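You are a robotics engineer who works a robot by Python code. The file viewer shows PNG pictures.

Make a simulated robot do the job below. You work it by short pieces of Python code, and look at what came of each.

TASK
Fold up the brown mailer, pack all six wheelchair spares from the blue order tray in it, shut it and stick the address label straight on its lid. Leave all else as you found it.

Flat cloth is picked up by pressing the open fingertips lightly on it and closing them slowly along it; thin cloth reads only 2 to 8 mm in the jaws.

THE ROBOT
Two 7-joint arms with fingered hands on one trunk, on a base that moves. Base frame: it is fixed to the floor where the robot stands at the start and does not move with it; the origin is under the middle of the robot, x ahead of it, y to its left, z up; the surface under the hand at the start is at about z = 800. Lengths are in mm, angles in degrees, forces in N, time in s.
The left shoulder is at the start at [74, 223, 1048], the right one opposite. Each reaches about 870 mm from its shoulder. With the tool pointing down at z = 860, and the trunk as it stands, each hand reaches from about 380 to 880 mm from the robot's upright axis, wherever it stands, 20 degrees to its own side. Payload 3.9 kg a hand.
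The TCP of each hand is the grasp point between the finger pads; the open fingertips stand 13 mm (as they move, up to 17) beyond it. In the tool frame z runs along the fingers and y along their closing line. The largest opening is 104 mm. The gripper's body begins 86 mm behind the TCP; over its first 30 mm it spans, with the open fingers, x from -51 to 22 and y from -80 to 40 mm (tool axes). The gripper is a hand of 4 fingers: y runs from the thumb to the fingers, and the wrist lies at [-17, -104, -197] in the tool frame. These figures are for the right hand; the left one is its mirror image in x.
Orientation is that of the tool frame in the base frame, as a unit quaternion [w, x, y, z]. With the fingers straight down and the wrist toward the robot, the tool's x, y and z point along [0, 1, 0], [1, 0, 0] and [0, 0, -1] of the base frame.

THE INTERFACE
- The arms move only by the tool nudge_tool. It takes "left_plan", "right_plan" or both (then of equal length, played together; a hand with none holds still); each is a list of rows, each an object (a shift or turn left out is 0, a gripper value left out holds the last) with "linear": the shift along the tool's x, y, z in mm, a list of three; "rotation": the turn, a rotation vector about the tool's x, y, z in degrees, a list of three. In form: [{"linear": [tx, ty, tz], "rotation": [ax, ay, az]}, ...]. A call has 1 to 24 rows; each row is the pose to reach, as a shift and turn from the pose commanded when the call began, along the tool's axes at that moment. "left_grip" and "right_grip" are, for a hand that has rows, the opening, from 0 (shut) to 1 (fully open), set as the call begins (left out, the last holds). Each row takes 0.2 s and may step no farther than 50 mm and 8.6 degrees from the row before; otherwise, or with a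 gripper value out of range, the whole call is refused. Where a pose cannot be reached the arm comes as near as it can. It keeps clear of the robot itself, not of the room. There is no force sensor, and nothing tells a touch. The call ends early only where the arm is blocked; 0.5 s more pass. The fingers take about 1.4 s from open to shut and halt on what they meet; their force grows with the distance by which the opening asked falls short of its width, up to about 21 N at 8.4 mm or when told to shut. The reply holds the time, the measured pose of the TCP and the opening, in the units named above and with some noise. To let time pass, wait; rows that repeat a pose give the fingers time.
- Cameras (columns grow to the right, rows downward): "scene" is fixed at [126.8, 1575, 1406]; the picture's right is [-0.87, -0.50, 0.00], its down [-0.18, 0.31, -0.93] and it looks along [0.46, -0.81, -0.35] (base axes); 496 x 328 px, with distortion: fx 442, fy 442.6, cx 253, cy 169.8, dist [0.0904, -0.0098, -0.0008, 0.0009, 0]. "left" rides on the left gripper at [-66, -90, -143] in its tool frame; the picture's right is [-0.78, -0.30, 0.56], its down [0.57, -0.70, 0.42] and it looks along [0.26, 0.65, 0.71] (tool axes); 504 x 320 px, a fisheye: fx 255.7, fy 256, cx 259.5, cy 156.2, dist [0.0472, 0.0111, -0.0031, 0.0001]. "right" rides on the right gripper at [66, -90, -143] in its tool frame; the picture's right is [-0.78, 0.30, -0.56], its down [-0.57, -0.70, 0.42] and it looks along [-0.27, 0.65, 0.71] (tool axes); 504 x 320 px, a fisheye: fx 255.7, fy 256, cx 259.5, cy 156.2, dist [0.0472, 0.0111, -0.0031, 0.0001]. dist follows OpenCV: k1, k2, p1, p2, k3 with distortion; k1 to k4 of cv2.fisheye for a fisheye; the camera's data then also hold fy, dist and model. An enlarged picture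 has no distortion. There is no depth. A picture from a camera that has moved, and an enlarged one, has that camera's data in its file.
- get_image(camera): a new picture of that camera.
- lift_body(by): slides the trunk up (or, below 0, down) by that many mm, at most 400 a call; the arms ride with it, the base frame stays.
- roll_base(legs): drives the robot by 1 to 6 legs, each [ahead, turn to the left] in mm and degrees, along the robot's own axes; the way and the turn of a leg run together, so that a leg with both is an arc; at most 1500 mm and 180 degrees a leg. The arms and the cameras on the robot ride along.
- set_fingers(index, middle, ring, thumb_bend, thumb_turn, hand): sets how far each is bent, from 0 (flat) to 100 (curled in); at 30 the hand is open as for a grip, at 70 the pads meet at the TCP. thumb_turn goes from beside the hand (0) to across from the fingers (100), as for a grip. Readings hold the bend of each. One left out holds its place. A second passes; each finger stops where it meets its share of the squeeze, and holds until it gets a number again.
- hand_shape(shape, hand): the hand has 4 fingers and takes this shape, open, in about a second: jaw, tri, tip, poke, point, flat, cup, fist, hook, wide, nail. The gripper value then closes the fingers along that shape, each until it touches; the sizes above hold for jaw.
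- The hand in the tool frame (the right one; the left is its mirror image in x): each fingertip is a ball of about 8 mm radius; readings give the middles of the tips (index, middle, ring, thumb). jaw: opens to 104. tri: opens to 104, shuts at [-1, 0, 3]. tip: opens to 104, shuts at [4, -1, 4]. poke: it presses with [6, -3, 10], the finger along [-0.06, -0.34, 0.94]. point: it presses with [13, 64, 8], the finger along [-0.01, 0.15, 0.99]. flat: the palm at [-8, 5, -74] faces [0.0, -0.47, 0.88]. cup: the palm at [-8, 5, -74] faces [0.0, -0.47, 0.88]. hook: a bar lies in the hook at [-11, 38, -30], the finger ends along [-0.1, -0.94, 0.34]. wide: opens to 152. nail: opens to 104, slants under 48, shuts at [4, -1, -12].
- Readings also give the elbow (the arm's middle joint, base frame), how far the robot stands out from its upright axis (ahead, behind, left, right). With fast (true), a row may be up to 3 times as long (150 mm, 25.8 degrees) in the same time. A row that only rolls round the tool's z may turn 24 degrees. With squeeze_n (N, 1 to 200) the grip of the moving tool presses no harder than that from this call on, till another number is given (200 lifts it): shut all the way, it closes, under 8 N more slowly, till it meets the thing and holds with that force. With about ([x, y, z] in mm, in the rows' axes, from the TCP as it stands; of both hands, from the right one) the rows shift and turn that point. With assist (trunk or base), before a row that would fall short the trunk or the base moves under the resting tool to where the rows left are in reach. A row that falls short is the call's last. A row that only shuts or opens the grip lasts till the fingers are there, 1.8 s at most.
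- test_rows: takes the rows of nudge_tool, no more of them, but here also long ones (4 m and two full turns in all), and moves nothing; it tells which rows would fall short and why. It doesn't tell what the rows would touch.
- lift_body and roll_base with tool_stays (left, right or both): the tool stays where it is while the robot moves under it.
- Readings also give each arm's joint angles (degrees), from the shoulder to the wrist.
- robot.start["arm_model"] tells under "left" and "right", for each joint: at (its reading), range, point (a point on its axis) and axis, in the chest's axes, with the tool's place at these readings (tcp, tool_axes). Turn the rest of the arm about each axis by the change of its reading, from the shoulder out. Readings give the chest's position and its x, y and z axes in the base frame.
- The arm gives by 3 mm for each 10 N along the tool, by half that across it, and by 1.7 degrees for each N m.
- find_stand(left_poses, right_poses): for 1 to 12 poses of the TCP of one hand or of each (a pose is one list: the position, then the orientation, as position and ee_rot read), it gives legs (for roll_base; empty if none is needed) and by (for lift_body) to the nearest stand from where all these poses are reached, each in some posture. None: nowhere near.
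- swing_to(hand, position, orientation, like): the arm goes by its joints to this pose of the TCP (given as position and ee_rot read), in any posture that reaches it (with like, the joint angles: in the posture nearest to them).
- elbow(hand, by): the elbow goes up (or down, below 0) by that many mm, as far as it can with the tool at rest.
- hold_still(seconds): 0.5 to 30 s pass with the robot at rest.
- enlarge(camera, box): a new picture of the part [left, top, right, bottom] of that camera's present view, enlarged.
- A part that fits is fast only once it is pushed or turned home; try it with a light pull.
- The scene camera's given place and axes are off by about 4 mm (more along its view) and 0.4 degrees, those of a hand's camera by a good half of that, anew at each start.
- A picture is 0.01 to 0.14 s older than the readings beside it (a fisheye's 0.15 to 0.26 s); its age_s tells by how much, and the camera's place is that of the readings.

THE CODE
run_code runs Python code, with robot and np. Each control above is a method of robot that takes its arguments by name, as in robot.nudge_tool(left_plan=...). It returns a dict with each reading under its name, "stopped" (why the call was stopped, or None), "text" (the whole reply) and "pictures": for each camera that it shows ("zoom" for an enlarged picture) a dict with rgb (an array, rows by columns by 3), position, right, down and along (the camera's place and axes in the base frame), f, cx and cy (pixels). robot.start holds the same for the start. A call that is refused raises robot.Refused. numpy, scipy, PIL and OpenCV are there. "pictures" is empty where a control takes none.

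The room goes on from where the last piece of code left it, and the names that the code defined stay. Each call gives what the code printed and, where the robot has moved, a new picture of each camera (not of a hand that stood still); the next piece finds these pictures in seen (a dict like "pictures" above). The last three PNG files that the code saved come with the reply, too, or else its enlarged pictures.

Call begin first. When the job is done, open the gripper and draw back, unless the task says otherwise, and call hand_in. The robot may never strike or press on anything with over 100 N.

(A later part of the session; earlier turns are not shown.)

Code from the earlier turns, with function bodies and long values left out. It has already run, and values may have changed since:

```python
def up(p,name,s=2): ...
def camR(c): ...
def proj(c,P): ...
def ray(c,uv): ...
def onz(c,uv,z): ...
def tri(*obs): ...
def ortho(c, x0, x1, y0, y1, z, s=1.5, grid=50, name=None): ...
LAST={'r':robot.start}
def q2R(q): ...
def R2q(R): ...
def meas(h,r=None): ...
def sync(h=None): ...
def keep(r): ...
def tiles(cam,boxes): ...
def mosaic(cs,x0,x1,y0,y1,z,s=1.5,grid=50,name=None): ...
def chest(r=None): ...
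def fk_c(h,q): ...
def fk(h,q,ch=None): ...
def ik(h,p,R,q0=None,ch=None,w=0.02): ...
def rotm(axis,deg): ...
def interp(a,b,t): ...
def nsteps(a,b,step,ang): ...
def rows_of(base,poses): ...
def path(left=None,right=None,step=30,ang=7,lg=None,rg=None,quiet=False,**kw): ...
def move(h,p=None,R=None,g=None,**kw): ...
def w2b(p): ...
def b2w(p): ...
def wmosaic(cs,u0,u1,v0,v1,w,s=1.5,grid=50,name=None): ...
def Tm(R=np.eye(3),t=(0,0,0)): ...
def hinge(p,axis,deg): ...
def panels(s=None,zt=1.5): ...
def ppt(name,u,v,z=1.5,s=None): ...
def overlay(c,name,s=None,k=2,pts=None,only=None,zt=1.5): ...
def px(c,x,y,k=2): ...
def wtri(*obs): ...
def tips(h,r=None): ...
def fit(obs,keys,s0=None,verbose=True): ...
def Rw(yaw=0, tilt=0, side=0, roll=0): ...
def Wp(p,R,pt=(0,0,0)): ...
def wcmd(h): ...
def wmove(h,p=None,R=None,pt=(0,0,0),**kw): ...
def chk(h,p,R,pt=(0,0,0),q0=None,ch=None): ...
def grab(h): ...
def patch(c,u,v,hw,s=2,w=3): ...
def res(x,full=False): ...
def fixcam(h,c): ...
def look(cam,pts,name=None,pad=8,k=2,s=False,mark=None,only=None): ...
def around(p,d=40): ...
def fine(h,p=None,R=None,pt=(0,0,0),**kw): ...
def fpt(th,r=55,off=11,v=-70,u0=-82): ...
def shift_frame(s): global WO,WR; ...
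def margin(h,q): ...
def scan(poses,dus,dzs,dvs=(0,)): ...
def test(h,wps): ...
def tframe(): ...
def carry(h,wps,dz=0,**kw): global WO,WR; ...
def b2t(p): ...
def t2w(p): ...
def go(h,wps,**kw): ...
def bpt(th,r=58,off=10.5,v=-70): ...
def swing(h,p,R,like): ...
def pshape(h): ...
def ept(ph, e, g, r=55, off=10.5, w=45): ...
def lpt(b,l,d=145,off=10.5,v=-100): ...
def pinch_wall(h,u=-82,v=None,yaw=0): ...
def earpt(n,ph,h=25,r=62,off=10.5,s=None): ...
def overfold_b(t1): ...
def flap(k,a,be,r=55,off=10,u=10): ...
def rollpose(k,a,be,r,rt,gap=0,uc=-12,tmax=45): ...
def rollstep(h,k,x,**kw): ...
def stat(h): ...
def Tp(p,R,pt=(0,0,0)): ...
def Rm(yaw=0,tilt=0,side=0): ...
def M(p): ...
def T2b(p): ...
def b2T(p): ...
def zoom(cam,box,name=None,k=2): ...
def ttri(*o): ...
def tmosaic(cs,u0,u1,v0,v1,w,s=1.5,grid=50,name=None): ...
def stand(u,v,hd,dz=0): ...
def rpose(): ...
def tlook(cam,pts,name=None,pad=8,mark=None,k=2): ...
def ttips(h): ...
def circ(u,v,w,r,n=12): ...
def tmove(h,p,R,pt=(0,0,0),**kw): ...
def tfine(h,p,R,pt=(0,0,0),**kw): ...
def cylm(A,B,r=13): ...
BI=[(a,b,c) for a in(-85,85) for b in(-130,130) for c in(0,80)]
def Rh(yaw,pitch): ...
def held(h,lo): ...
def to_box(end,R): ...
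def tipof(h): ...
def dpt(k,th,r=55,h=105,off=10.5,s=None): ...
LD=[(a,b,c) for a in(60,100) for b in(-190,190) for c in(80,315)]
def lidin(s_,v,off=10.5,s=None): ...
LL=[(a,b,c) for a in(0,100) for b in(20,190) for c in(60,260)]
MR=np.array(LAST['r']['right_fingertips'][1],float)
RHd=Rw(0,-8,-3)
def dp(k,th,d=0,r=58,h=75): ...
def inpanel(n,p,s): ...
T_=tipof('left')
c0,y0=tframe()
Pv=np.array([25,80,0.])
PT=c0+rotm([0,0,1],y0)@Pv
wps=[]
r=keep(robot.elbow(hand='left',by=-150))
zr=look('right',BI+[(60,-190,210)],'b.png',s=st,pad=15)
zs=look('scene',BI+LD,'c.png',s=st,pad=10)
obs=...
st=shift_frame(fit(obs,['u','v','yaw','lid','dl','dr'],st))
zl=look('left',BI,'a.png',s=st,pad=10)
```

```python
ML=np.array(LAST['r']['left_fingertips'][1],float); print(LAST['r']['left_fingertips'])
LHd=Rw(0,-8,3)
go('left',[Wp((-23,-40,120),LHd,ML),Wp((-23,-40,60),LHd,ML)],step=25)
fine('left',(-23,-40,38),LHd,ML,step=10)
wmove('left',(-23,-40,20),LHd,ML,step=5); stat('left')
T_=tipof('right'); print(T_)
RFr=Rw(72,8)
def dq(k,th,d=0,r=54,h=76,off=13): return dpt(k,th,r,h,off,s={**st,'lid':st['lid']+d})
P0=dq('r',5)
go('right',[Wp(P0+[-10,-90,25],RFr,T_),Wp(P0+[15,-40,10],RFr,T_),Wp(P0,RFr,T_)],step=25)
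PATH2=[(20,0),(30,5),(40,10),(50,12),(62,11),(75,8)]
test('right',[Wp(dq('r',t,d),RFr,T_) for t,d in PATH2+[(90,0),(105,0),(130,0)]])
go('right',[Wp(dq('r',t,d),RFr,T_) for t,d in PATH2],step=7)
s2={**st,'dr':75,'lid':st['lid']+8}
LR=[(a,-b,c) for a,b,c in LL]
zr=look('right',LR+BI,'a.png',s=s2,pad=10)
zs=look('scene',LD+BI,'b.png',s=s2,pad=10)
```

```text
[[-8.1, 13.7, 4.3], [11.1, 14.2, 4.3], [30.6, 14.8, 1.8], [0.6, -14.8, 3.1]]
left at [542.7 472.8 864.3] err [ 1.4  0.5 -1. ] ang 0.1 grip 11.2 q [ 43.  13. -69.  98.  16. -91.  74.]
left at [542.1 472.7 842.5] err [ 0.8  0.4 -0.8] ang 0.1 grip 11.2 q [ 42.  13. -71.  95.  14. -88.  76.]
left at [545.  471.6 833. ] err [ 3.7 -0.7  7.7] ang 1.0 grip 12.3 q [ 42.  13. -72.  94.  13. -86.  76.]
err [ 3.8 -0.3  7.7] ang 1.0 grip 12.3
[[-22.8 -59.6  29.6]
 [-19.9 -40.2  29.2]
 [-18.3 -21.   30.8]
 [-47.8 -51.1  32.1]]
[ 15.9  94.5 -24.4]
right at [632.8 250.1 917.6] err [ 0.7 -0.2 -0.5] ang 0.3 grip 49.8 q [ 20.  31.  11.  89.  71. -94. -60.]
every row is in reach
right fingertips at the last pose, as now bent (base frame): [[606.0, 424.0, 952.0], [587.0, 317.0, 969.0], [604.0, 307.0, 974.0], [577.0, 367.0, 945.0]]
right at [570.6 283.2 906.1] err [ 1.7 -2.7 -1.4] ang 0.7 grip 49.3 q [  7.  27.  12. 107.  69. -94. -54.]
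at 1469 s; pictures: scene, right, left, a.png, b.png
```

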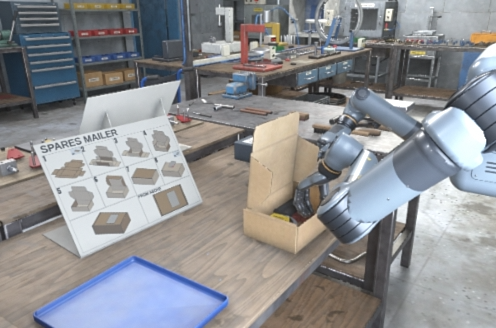

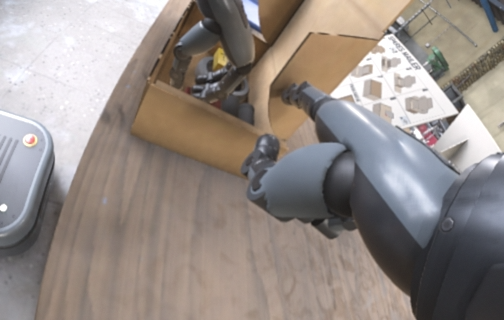

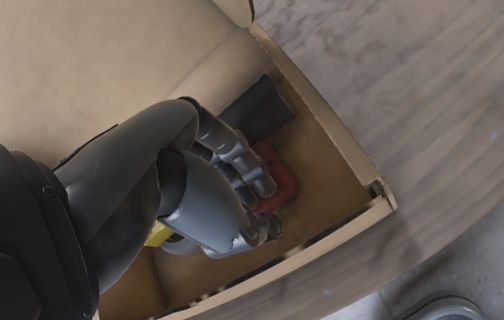

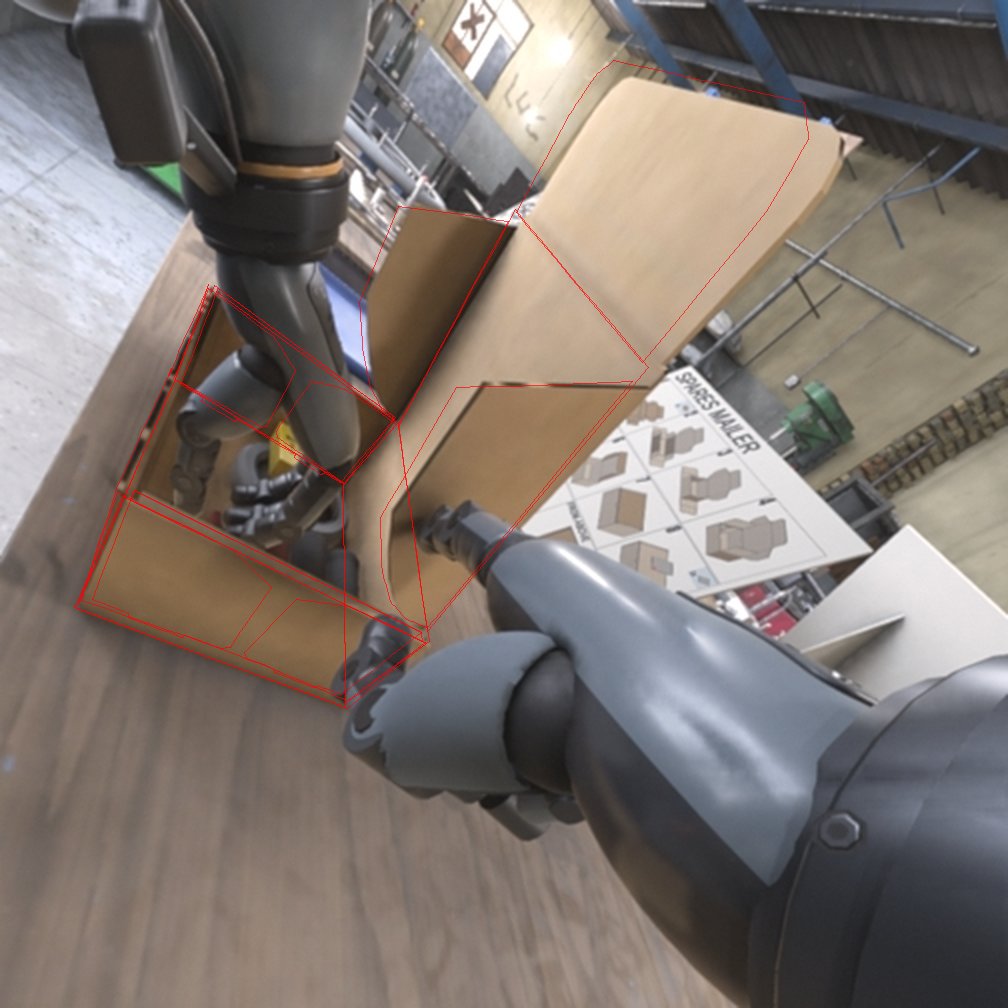

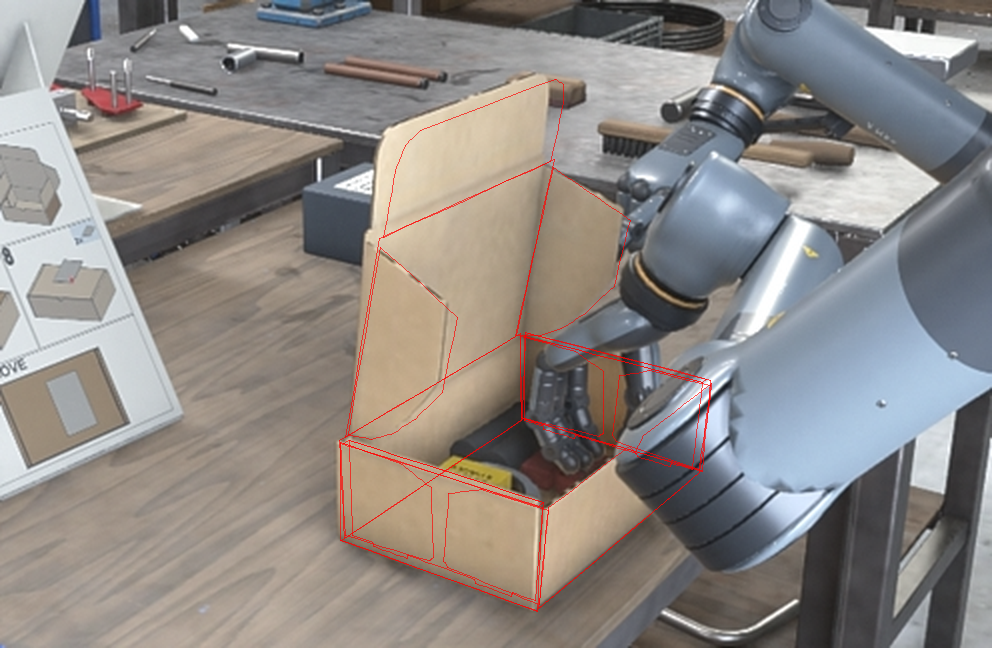

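```python
s3=fit([(zr,482,384,'dr',288.5,-186,1.5),(zr,390,514,'dr',230,-186,1.5),(zr,657,380,'lid',319.5,-117.5,1.5),(zs,367,233,'lid',319.5,117.5,1.5),(zs,548,163,'lid',319.5,-117.5,1.5),(zs,622,209,'dr',288.5,-186,1.5)],['lid','dr'],s2)
c=inpanel('dr',tips('right')[0],s3); print(c)
r_,h_,off_=-c[1]-116.5,c[0]-160,1.5-c[2]
T_=tipof('right')
go('right',[Wp(dpt('r',t,r_,h_,off_,{**st,'lid':l}),RFr,T_) for t,l in [(80,s3['lid']-1),(95,6),(110,5),(120,5),(127,5)]],step=7); keep(robot.hold_still(seconds=0.5))
zr=look('right',LR,'a.png',s={**st,'dr':127,'lid':5},pad=10)
go('right',[Wp(dpt('r',t,r_,h_,off_,{**st,'lid':5}),RFr,T_) for t in (112,95,78)]+[Wp((40,-200,175),RFr,T_)],step=10)
keep(robot.hold_still(seconds=1))
zr=look('right',LR,'b.png',s={**st,'dr':88},pad=10)
zs=look('scene',LD+BI,'c.png',s={**st,'dr':88},pad=10)
```

```text
{'lid': 10.6, 'dr': 74.7} res [1.5 1.  2.3 2.  5.9 3.4]
[ 231.  -173.3  -14. ]
right at [580.4 331.7 912.5] err [ 0.9 -2.1  0.1] ang 0.4 grip 50.7 q [  8.  24.   7. 110.  65. -92. -50.]
right at [579.7 227.4 937.1] err [ 0.8 -0.5 -1.8] ang 0.3 grip 50.9 q [ 11.  32.  18. 101.  74. -99. -57.]
at 1477 s; pictures: scene, right, a.png, b.png, c.png
```

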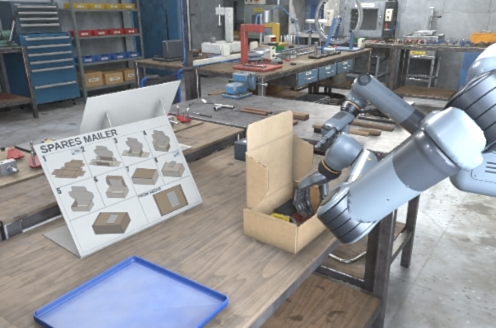

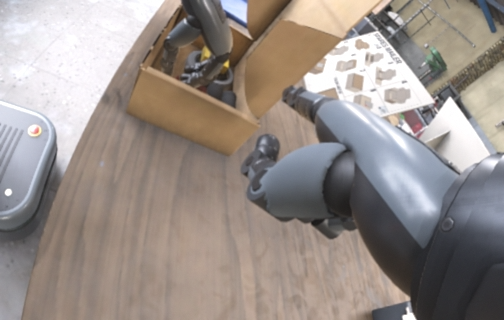

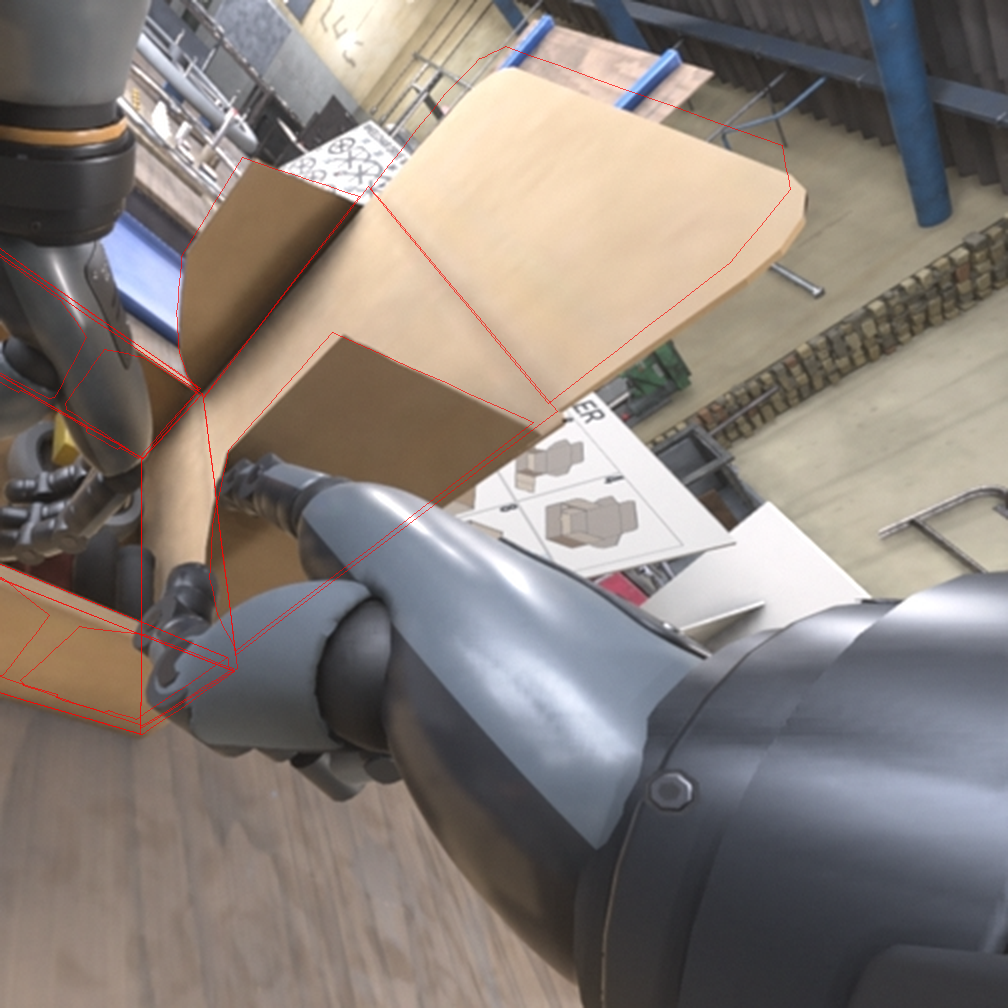

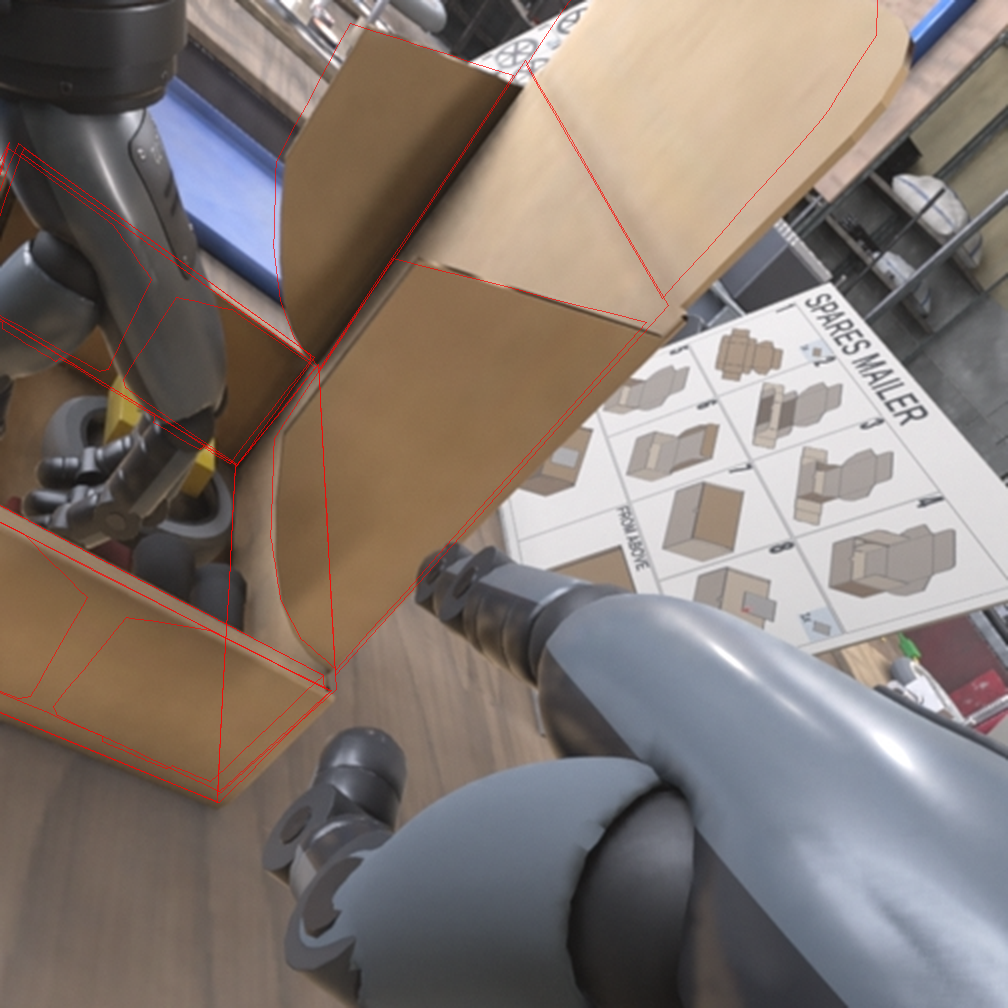

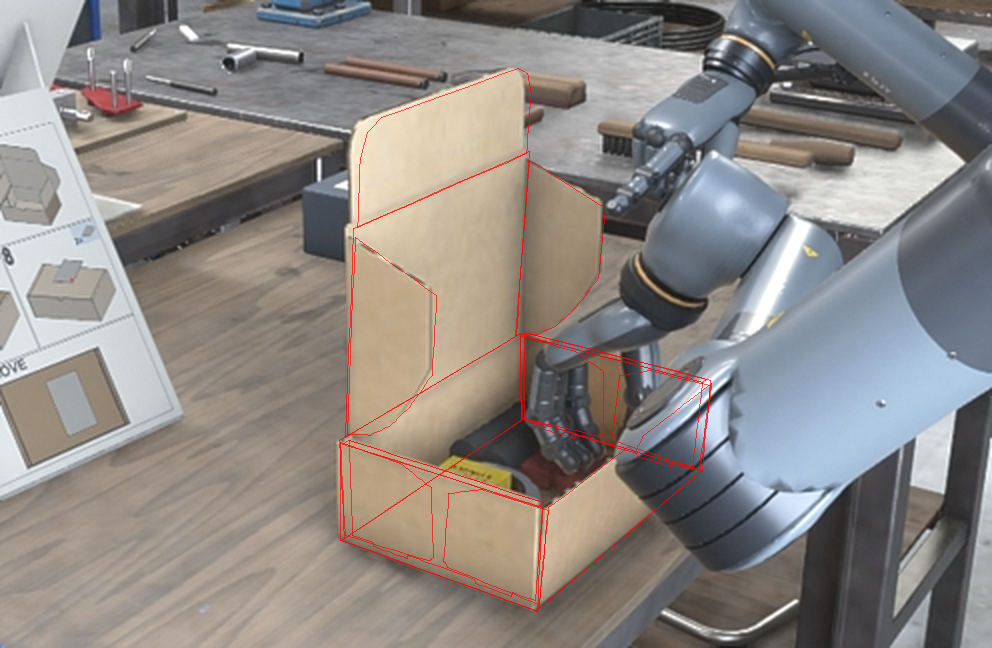

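```python
st['dr']=87
wmove('left',(-23,-40,60),LHd,ML,step=10); wmove('left',(-35,-30,130),LHd,ML,step=20)
go('left',[Wp((-70,0,160),Rw(-15,15))],step=25)
zl=look('left',LR+[(-80,-130,80)],'a.png',s=st,pad=10)
go('left',[Wp((-90,200,160),Rw(-5,15))],step=35)
zl2=look('left',LD+BI,'b.png',s=st,pad=10)
zs=look('scene',LD+BI,'c.png',s=st,pad=10)
```

```text
left at [541.  471.2 863.7] err [-0.3 -1.1 -1.6] ang 0.1 grip 13.2 q [ 42.  13. -69.  98.  15. -91.  75.]
left at [529.8 483.6 932.4] err [-0.7  0.  -2.9] ang 0.1 grip 11.7 q [  45.   14.  -64.  108.   19. -102.   73.]
left at [513.8 526.8 958.2] err [ 0.2 -0.3 -1.5] ang 0.4 grip 11.7 q [ 36.  36. -72. 129.  -4. -80.  72.]
left at [513.2 727.  956.9] err [-2.5 -1.1 -2.8] ang 0.2 grip 11.7 q [ -8.  48. -34. 144.  -3. -66.  48.]
at 1483 s; pictures: scene, left, a.png, b.png, c.png
```

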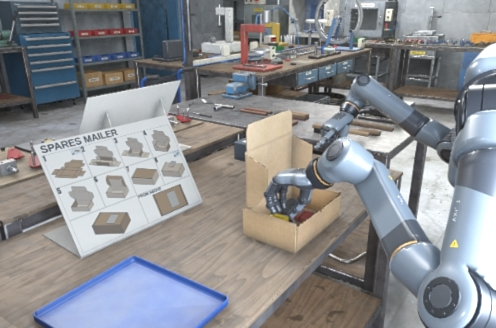

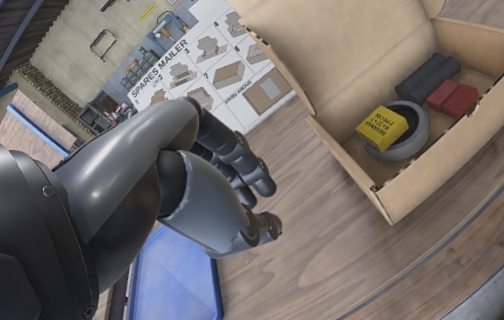

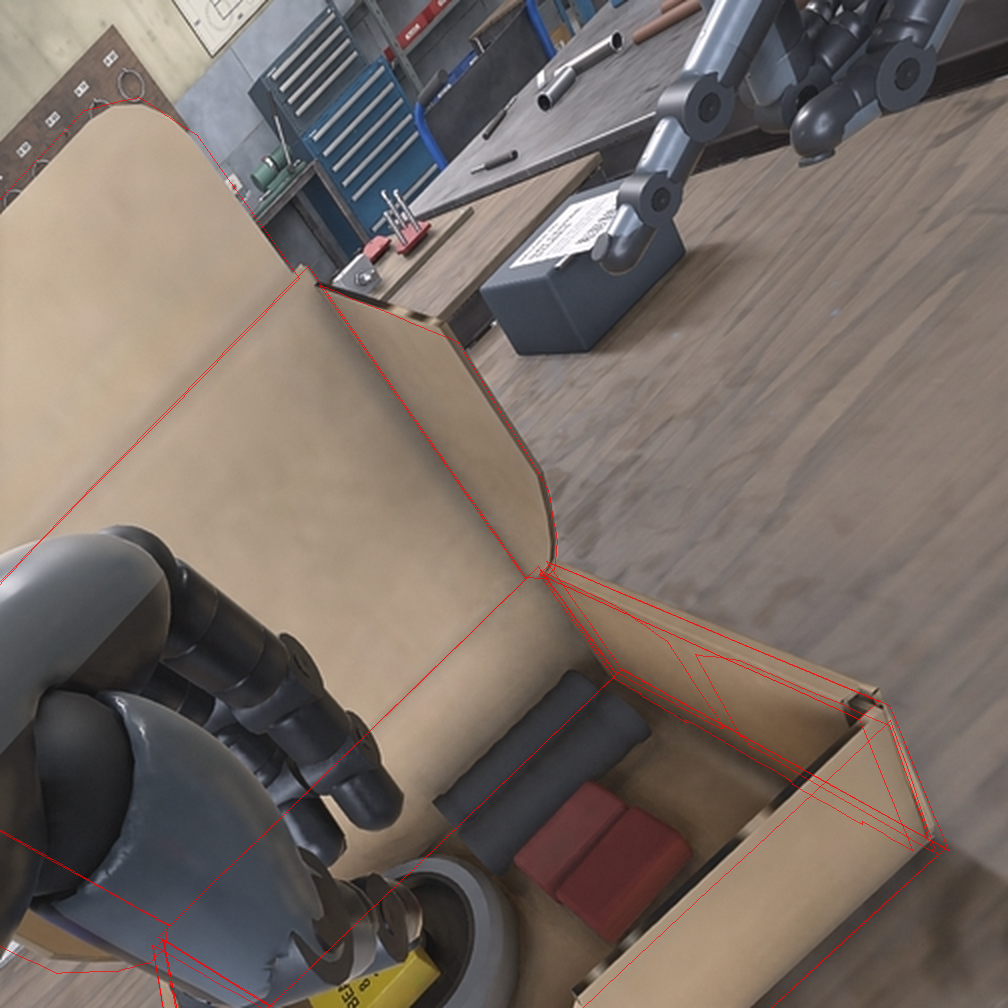

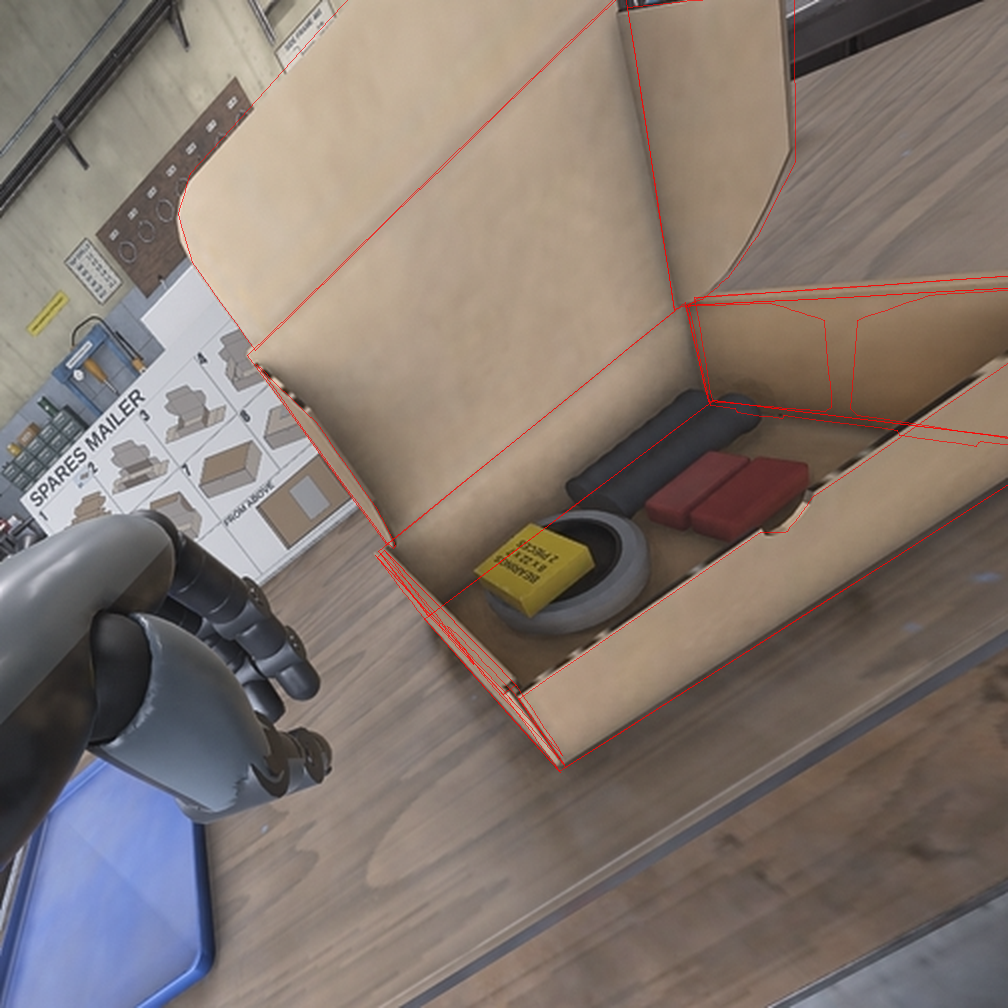

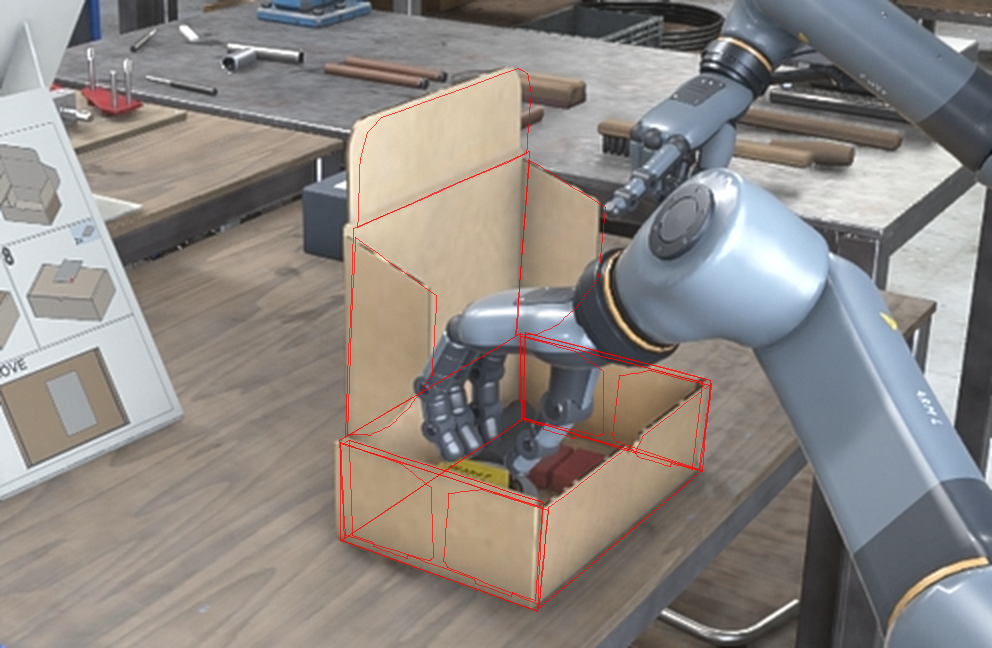

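```python
st.update(lid=4.5,tuck=0)
def tk(th,r=55,v=-20,z=1.5,lid=None): return ppt('tuck',319+r,v,z,{**st,'tuck':th,'lid':st['lid'] if lid is None else lid})
TP=[(0,20,0),(15,32,0),(30,44,1),(45,55,2),(60,66,3),(75,76,3),(88,85,3)]
q=None
for th,tl,d in TP: q=chk('right',tk(th,lid=st['lid']+d),Rw(0,tl),q0=q)
print(LAST['r']['right_joint angles'],b2w(chest()[0]))
chk('left',(-40,125,91),Rw(-90,-8,3),ML); print(LAST['r']['left_joint angles'])
```

```text
right [ 80. -20. 293.] q [ 27.   2. -25. 116. -21. -92.  33.] err 0.0 0.0 elbow [-271. -178.  188.]
right [ 66. -20. 291.] q [ 18.   7. -32. 121. -31. -80.  39.] err 0.0 0.0 elbow [-310. -210.  167.]
right [ 50. -20. 285.] q [  9.  13. -38. 123. -45. -67.  51.] err 0.0 0.0 elbow [-350. -247.  156.]
right [ 35. -20. 275.] q [  4.  19. -42. 121. -62. -57.  68.] err 0.0 0.0 elbow [-377. -283.  158.]
right [ 24. -20. 262.] q [  3.  27. -45. 116. -80. -56.  90.] err 0.0 0.0 elbow [-378. -318.  169.]
right [ 20. -20. 248.] q [  5.  31. -48. 109. -93. -62. 106.] err 0.0 0.0 elbow [-365. -335.  179.]
right [ 19. -20. 236.] q [   9.   32.  -51.  100. -103.  -68.  117.] err 0.0 0.0 elbow [-349. -336.  184.]
[11.5, 32.4, 17.7, 100.6, 74.3, -99.2, -57.2] [-519.5    4.1  435.1]
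left [-40 125  91] q [ 28.  40. -36. 115.  69. -82. -42.] err 0.1 0.0 elbow [-333.  410.  247.]
[-7.6, 47.7, -34.0, 143.9, -3.4, -66.2, 48.1]
at 1483 s; pictures: none, as the robot has not moved
```

```python
LRim=Rw(-90,-8,3)
go('left',[Wp((-60,190,170),Rw(-45,0),ML),Wp((-45,126,140),LRim,ML)],step=25)
fine('left',(-45,126,104),LRim,ML,step=10); print(tips('left'))
zl=look('left',[(a,b,c) for a in(-90,30) for b in(90,160) for c in(60,120)],'a.png',s=st,pad=10)
wmove('left',(-45,126,84),LRim,ML,step=5); stat('left')
go('right',[Wp((-40,-260,200),Rw(50,10))],step=30)
keep(robot.hand_shape(shape='jaw',hand='right')); move('right',g=0.4,quiet=True)
P=tk(0)
go('right',[Wp((-40,-200,300),Rw(20,20)),Wp(P+[-40,-40,75],Rw(0,20)),Wp(P+[-8,0,50],Rw(0,20))],step=30)
zs=look('scene',LD+[(0,0,400)],'b.png',s=st,pad=10)
zr=look('right',[(a,b,c) for a in(60,100) for b in(-120,120) for c in(220,330)],'c.png',s=st,pad=10)
```

```text
left at [541.1 664.5 944.4] err [-1.3  0.3 -0.9] ang 0.3 grip 11.7 q [ 30.  43. -33. 120.  73. -86. -37.]
left at [543.3 663.2 909.9] err [ 0.9 -1.   0.6] ang 0.4 grip 11.7 q [ 29.  42. -36. 117.  70. -83. -40.]
[[-62.4 125.2 104.6]
 [-44.5 125.9 104.8]
 [-24.6 124.2 107.7]
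 [-54.8 153.6 109.3]]
left at [544.5 661.2 896.1] err [ 2.1 -3.   6.8] ang 0.3 grip 11.8 q [ 28.  42. -38. 115.  69. -81. -41.]
err [ 2.4 -2.8  6.8] ang 0.3 grip 11.8
[[-61.1 126.   91.9]
 [-43.1 124.   91.2]
 [-23.2 122.4  94.2]
 [-53.4 151.8  95.4]]
right at [515.  264.4 997.2] err [ 0.1 -1.  -2.5] ang 0.3 grip 52.6 q [ -4.  25.  23. 133.  65. -95. -30.]
Traceback (most recent call last):
  File "code160", line 9, in <module>
    go('right',[Wp((-40,-200,300),Rw(20,20)),Wp(P+[-40,-40,75],Rw(0,20)),Wp(P+[-8,0,50],Rw(0,20))],step=30)
    ~~^^^^^^^^^^^^^^^^^^^^^^^^^^^^^^^^^^^^^^^^^^^^^^^^^^^^^^^^^^^^^^^^^^^^^^^^^^^^^^^^^^^^^^^^^^^^^^^^^^^^^
  File "code38", line 4, in go
    if 'every row is in reach' not in r['text']: raise RuntimeError(r['text'])
                                                 ^^^^^^^^^^^^^^^^^^^^^^^^^^^^^
RuntimeError: right hand would fall short: row 1, 2, 3 (row 1: the arm would meet the robot's body; short by 53.0 mm and 15.0 degrees; another posture of the arm reaches the last pose; with assist the robot looks for a place from which the rows are in reach)
right fingertips at the last pose, as now bent (base frame): [[682.0, 496.0, 1149.0], [681.0, 476.0, 1149.0], [677.0, 455.0, 1152.0], [626.0, 493.0, 1130.0]]
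at 1495 s; pictures: scene, right, left, a.png
```

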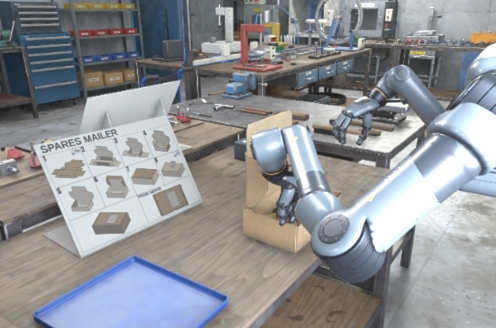

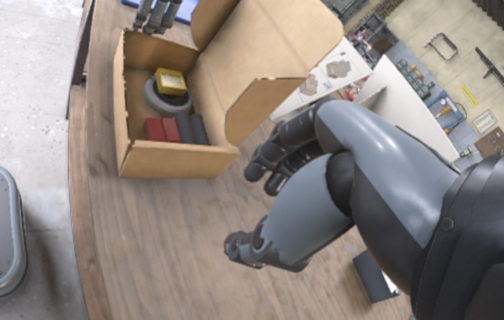

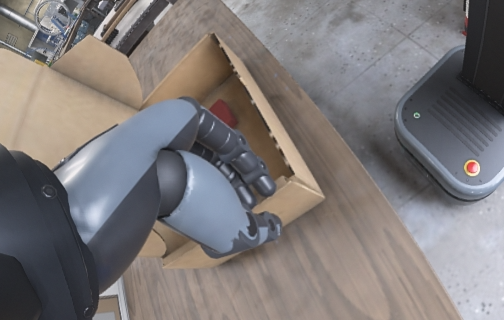

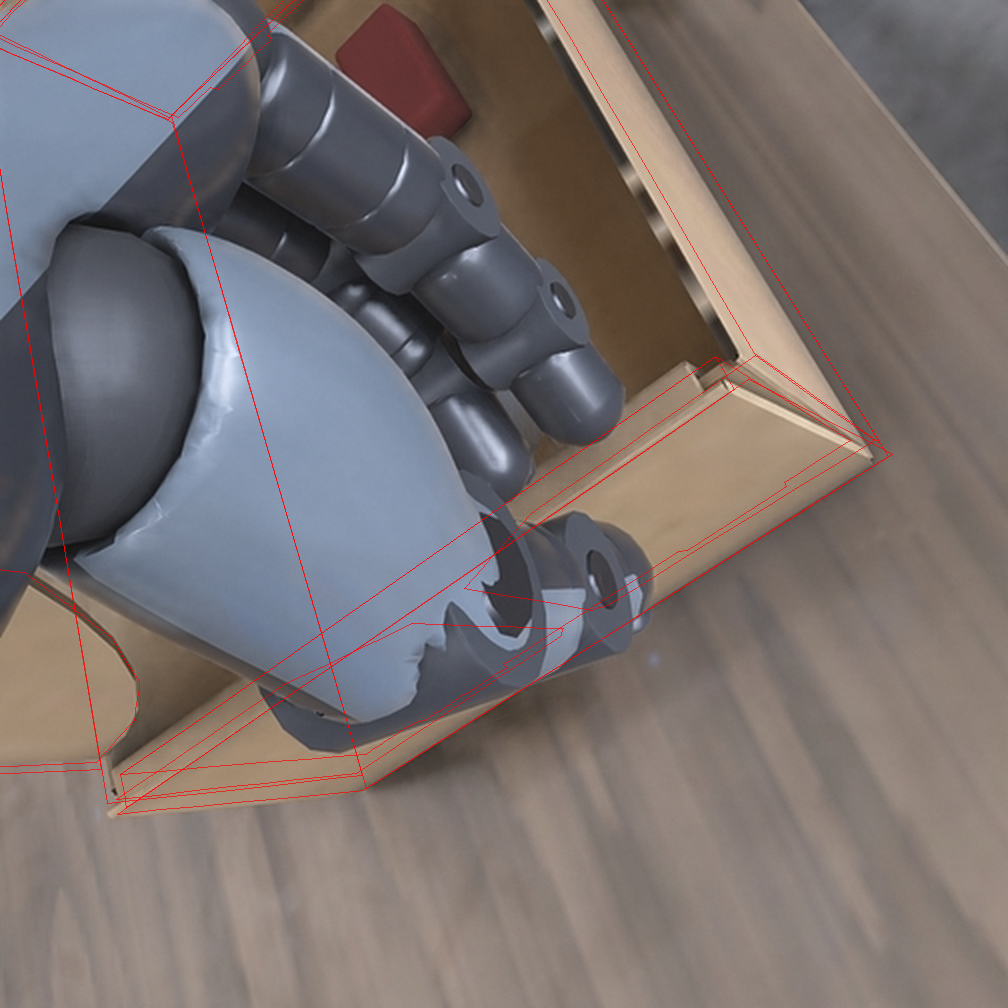

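```python
go('right',[Wp((30,-260,260),Rw(45,15))],step=30)
print(b2w(LAST['r']['right_elbow']))
r=keep(robot.elbow(hand='right',by=70)); sync('right'); print(b2w(r['right_elbow']),r['right_joint angles'])
P=tk(0)
go('right',[Wp((60,-220,345),Rw(25,20)),Wp(P+[-8,-60,55],Rw(5,20)),Wp(P+[-8,0,50],Rw(0,20))],step=30)
print(b2w(LAST['r']['right_elbow']))
zs=look('scene',LD+[(0,0,400)],'b.png',s=st,pad=10)
zr=look('right',[(a,b,c) for a in(60,100) for b in(-120,120) for c in(220,330)],'c.png',s=st,pad=10)
```

```text
right at [ 583.8  257.1 1059.4] err [-0.7 -0.6 -0.3] ang 0.4 grip 41.3 q [ 10.  28.  23. 124.  64. -94. -23.]
[-331.3 -345.6  198.8]
[-373.5 -433.1  260.3] [0.5, 50.6, 17.1, 124.1, 77.6, -73.6, -16.7]
right at [ 654.   491.5 1140.9] err [ 1.  -0.1 -2.1] ang 0.4 grip 41.3 q [  45.   36.  -40.  124.   10. -100.   63.]
[-186.  -305.8  290.3]
at 1501 s; pictures: scene, right, b.png, c.png
```

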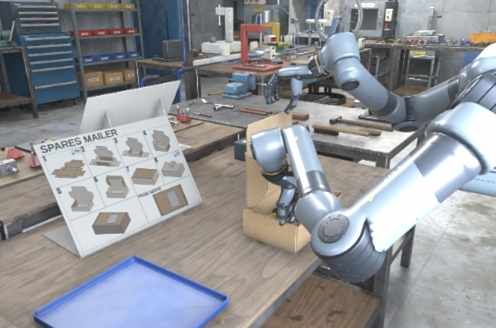

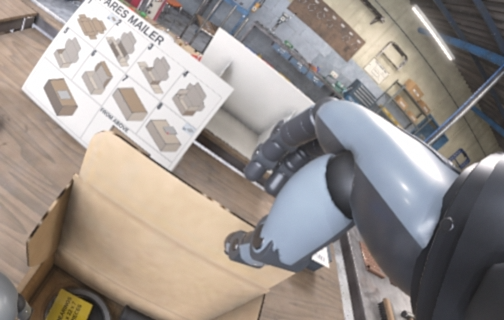

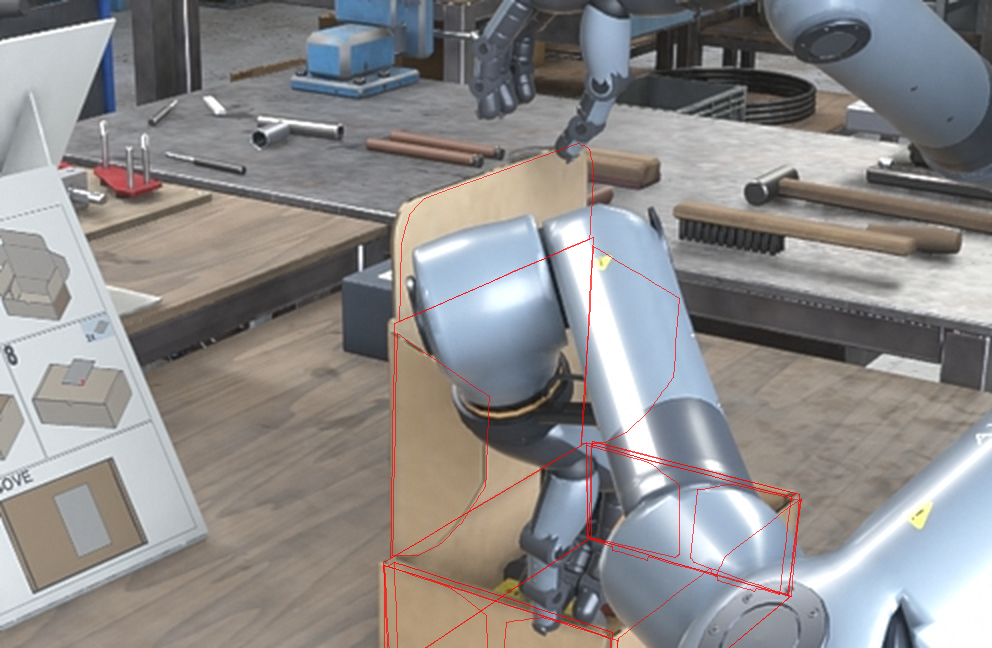

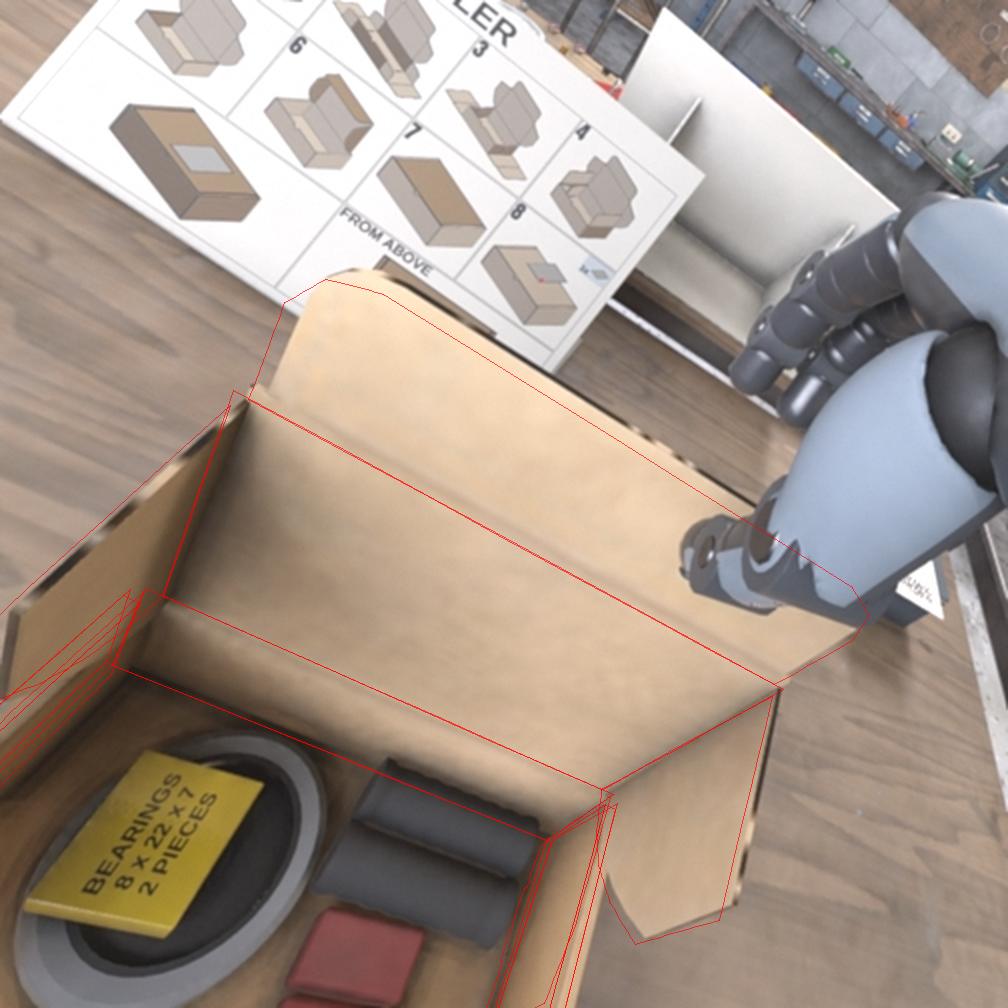

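```python
wmove('right',P+[2,0,25],Rw(0,20),step=15)
fine('right',P+[5,0,-1],Rw(0,20),step=10); print(tips('right'))
move('right',g=0,squeeze_n=18); keep(robot.hold_still(seconds=0.5)); print(tips('right'))
TP=[(15,32,-1),(30,44,0),(45,55,1)]
go('right',[Wp(tk(th,r=54,lid=st['lid']+d),Rw(0,tl)) for th,tl,d in TP],step=6,ang=4)
stat('right')
s2={**st,'tuck':45,'lid':st['lid']+1}
zs=look('scene',LD+[(0,0,330)],'b.png',s=s2,pad=10)
zr=look('right',[(a,b,c) for a in(20,100) for b in(-120,120) for c in(100,320)],'c.png',s=s2,pad=10)
```

```text
right at [ 662.5  489.3 1115.8] err [-0.5 -1.2 -2.2] ang 0.4 grip 41.3 q [ 43.  36. -41. 122.   8. -96.  64.]
right at [ 668.   490.6 1091.2] err [ 2.   0.4 -0.8] ang 0.1 grip 41.3 q [ 42.  37. -43. 120.   7. -93.  65.]
[[115.6 -10.  297.7]
 [116.  -29.5 297.1]
 [114.4 -51.6 300. ]
 [ 60.2 -20.2 277.6]]
right at [ 667.7  489.9 1091. ] err [ 1.7 -0.3 -1. ] ang 0.3 grip 0.0 q [ 42.  37. -43. 120.   7. -93.  65.]
[[ 92.4 -13.6 288.5]
 [ 95.2 -32.  291.1]
 [ 94.1 -50.2 291.7]
 [ 80.1 -21.  284.7]]
right at [ 620.2  495.9 1080.7] err [0.1 0.7 6.3] ang 0.6 grip 0.0 q [ 28.  45. -61. 124. -46. -78.  88.]
err [0.  0.7 6.3] ang 0.6 grip 0.0
[[ 47.6 -11.9 284.5]
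 [ 45.8 -31.2 285.8]
 [ 44.8 -49.5 285.7]
 [ 37.7 -20.2 273.2]]
at 1509 s; pictures: scene, right, b.png, c.png
```

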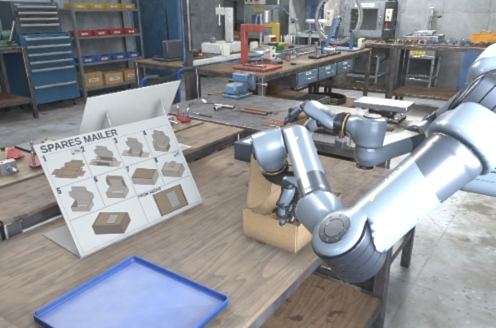

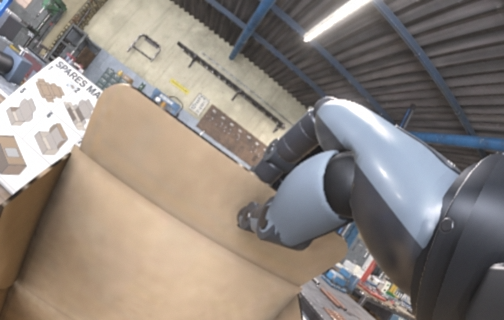

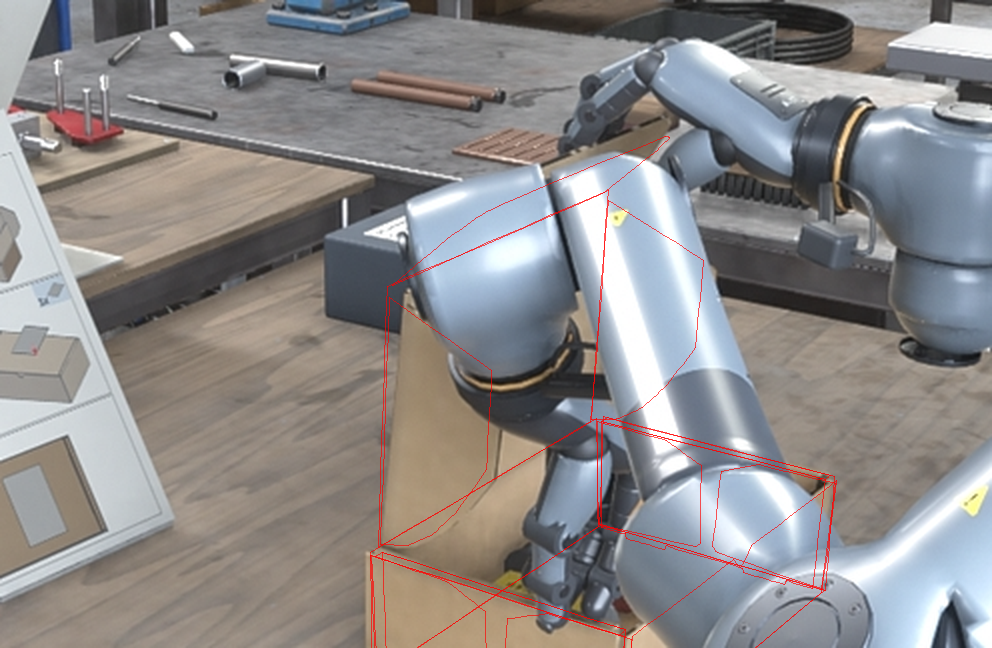

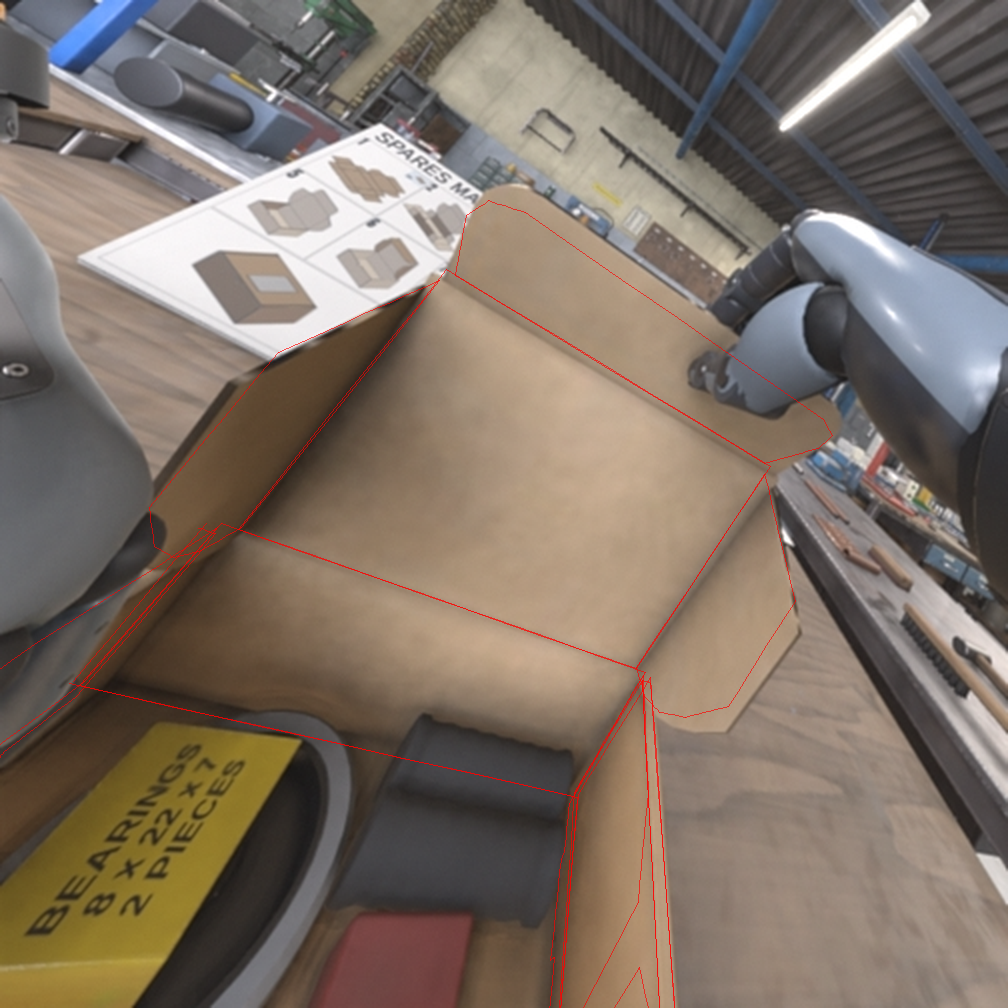

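```python
TP=[(60,66,1),(75,76,2),(88,84,2)]
go('right',[Wp(tk(th,r=54,lid=st['lid']+d),Rw(0,tl)) for th,tl,d in TP],step=6,ang=4)
stat('right')
s2={**st,'tuck':86,'lid':st['lid']+2}
zs=look('scene',LD+[(0,0,330)],'b.png',s=s2,pad=10)
zr=look('right',[(a,b,c) for a in(0,100) for b in(-120,120) for c in(100,300)],'c.png',s=s2,pad=10)
```

```text
right at [ 604.6  499.3 1039.9] err [1.3 2.2 3.5] ang 0.8 grip 0.0 q [ 27.  43. -71. 101. -85. -84. 116.]
err [1.1 2.3 3.5] ang 0.8 grip 0.0
[[ 28.  -10.2 245.2]
 [ 27.1 -29.1 246.4]
 [ 24.2 -47.9 245.7]
 [ 26.  -18.8 232. ]]
at 1511 s; pictures: scene, right, b.png, c.png
```

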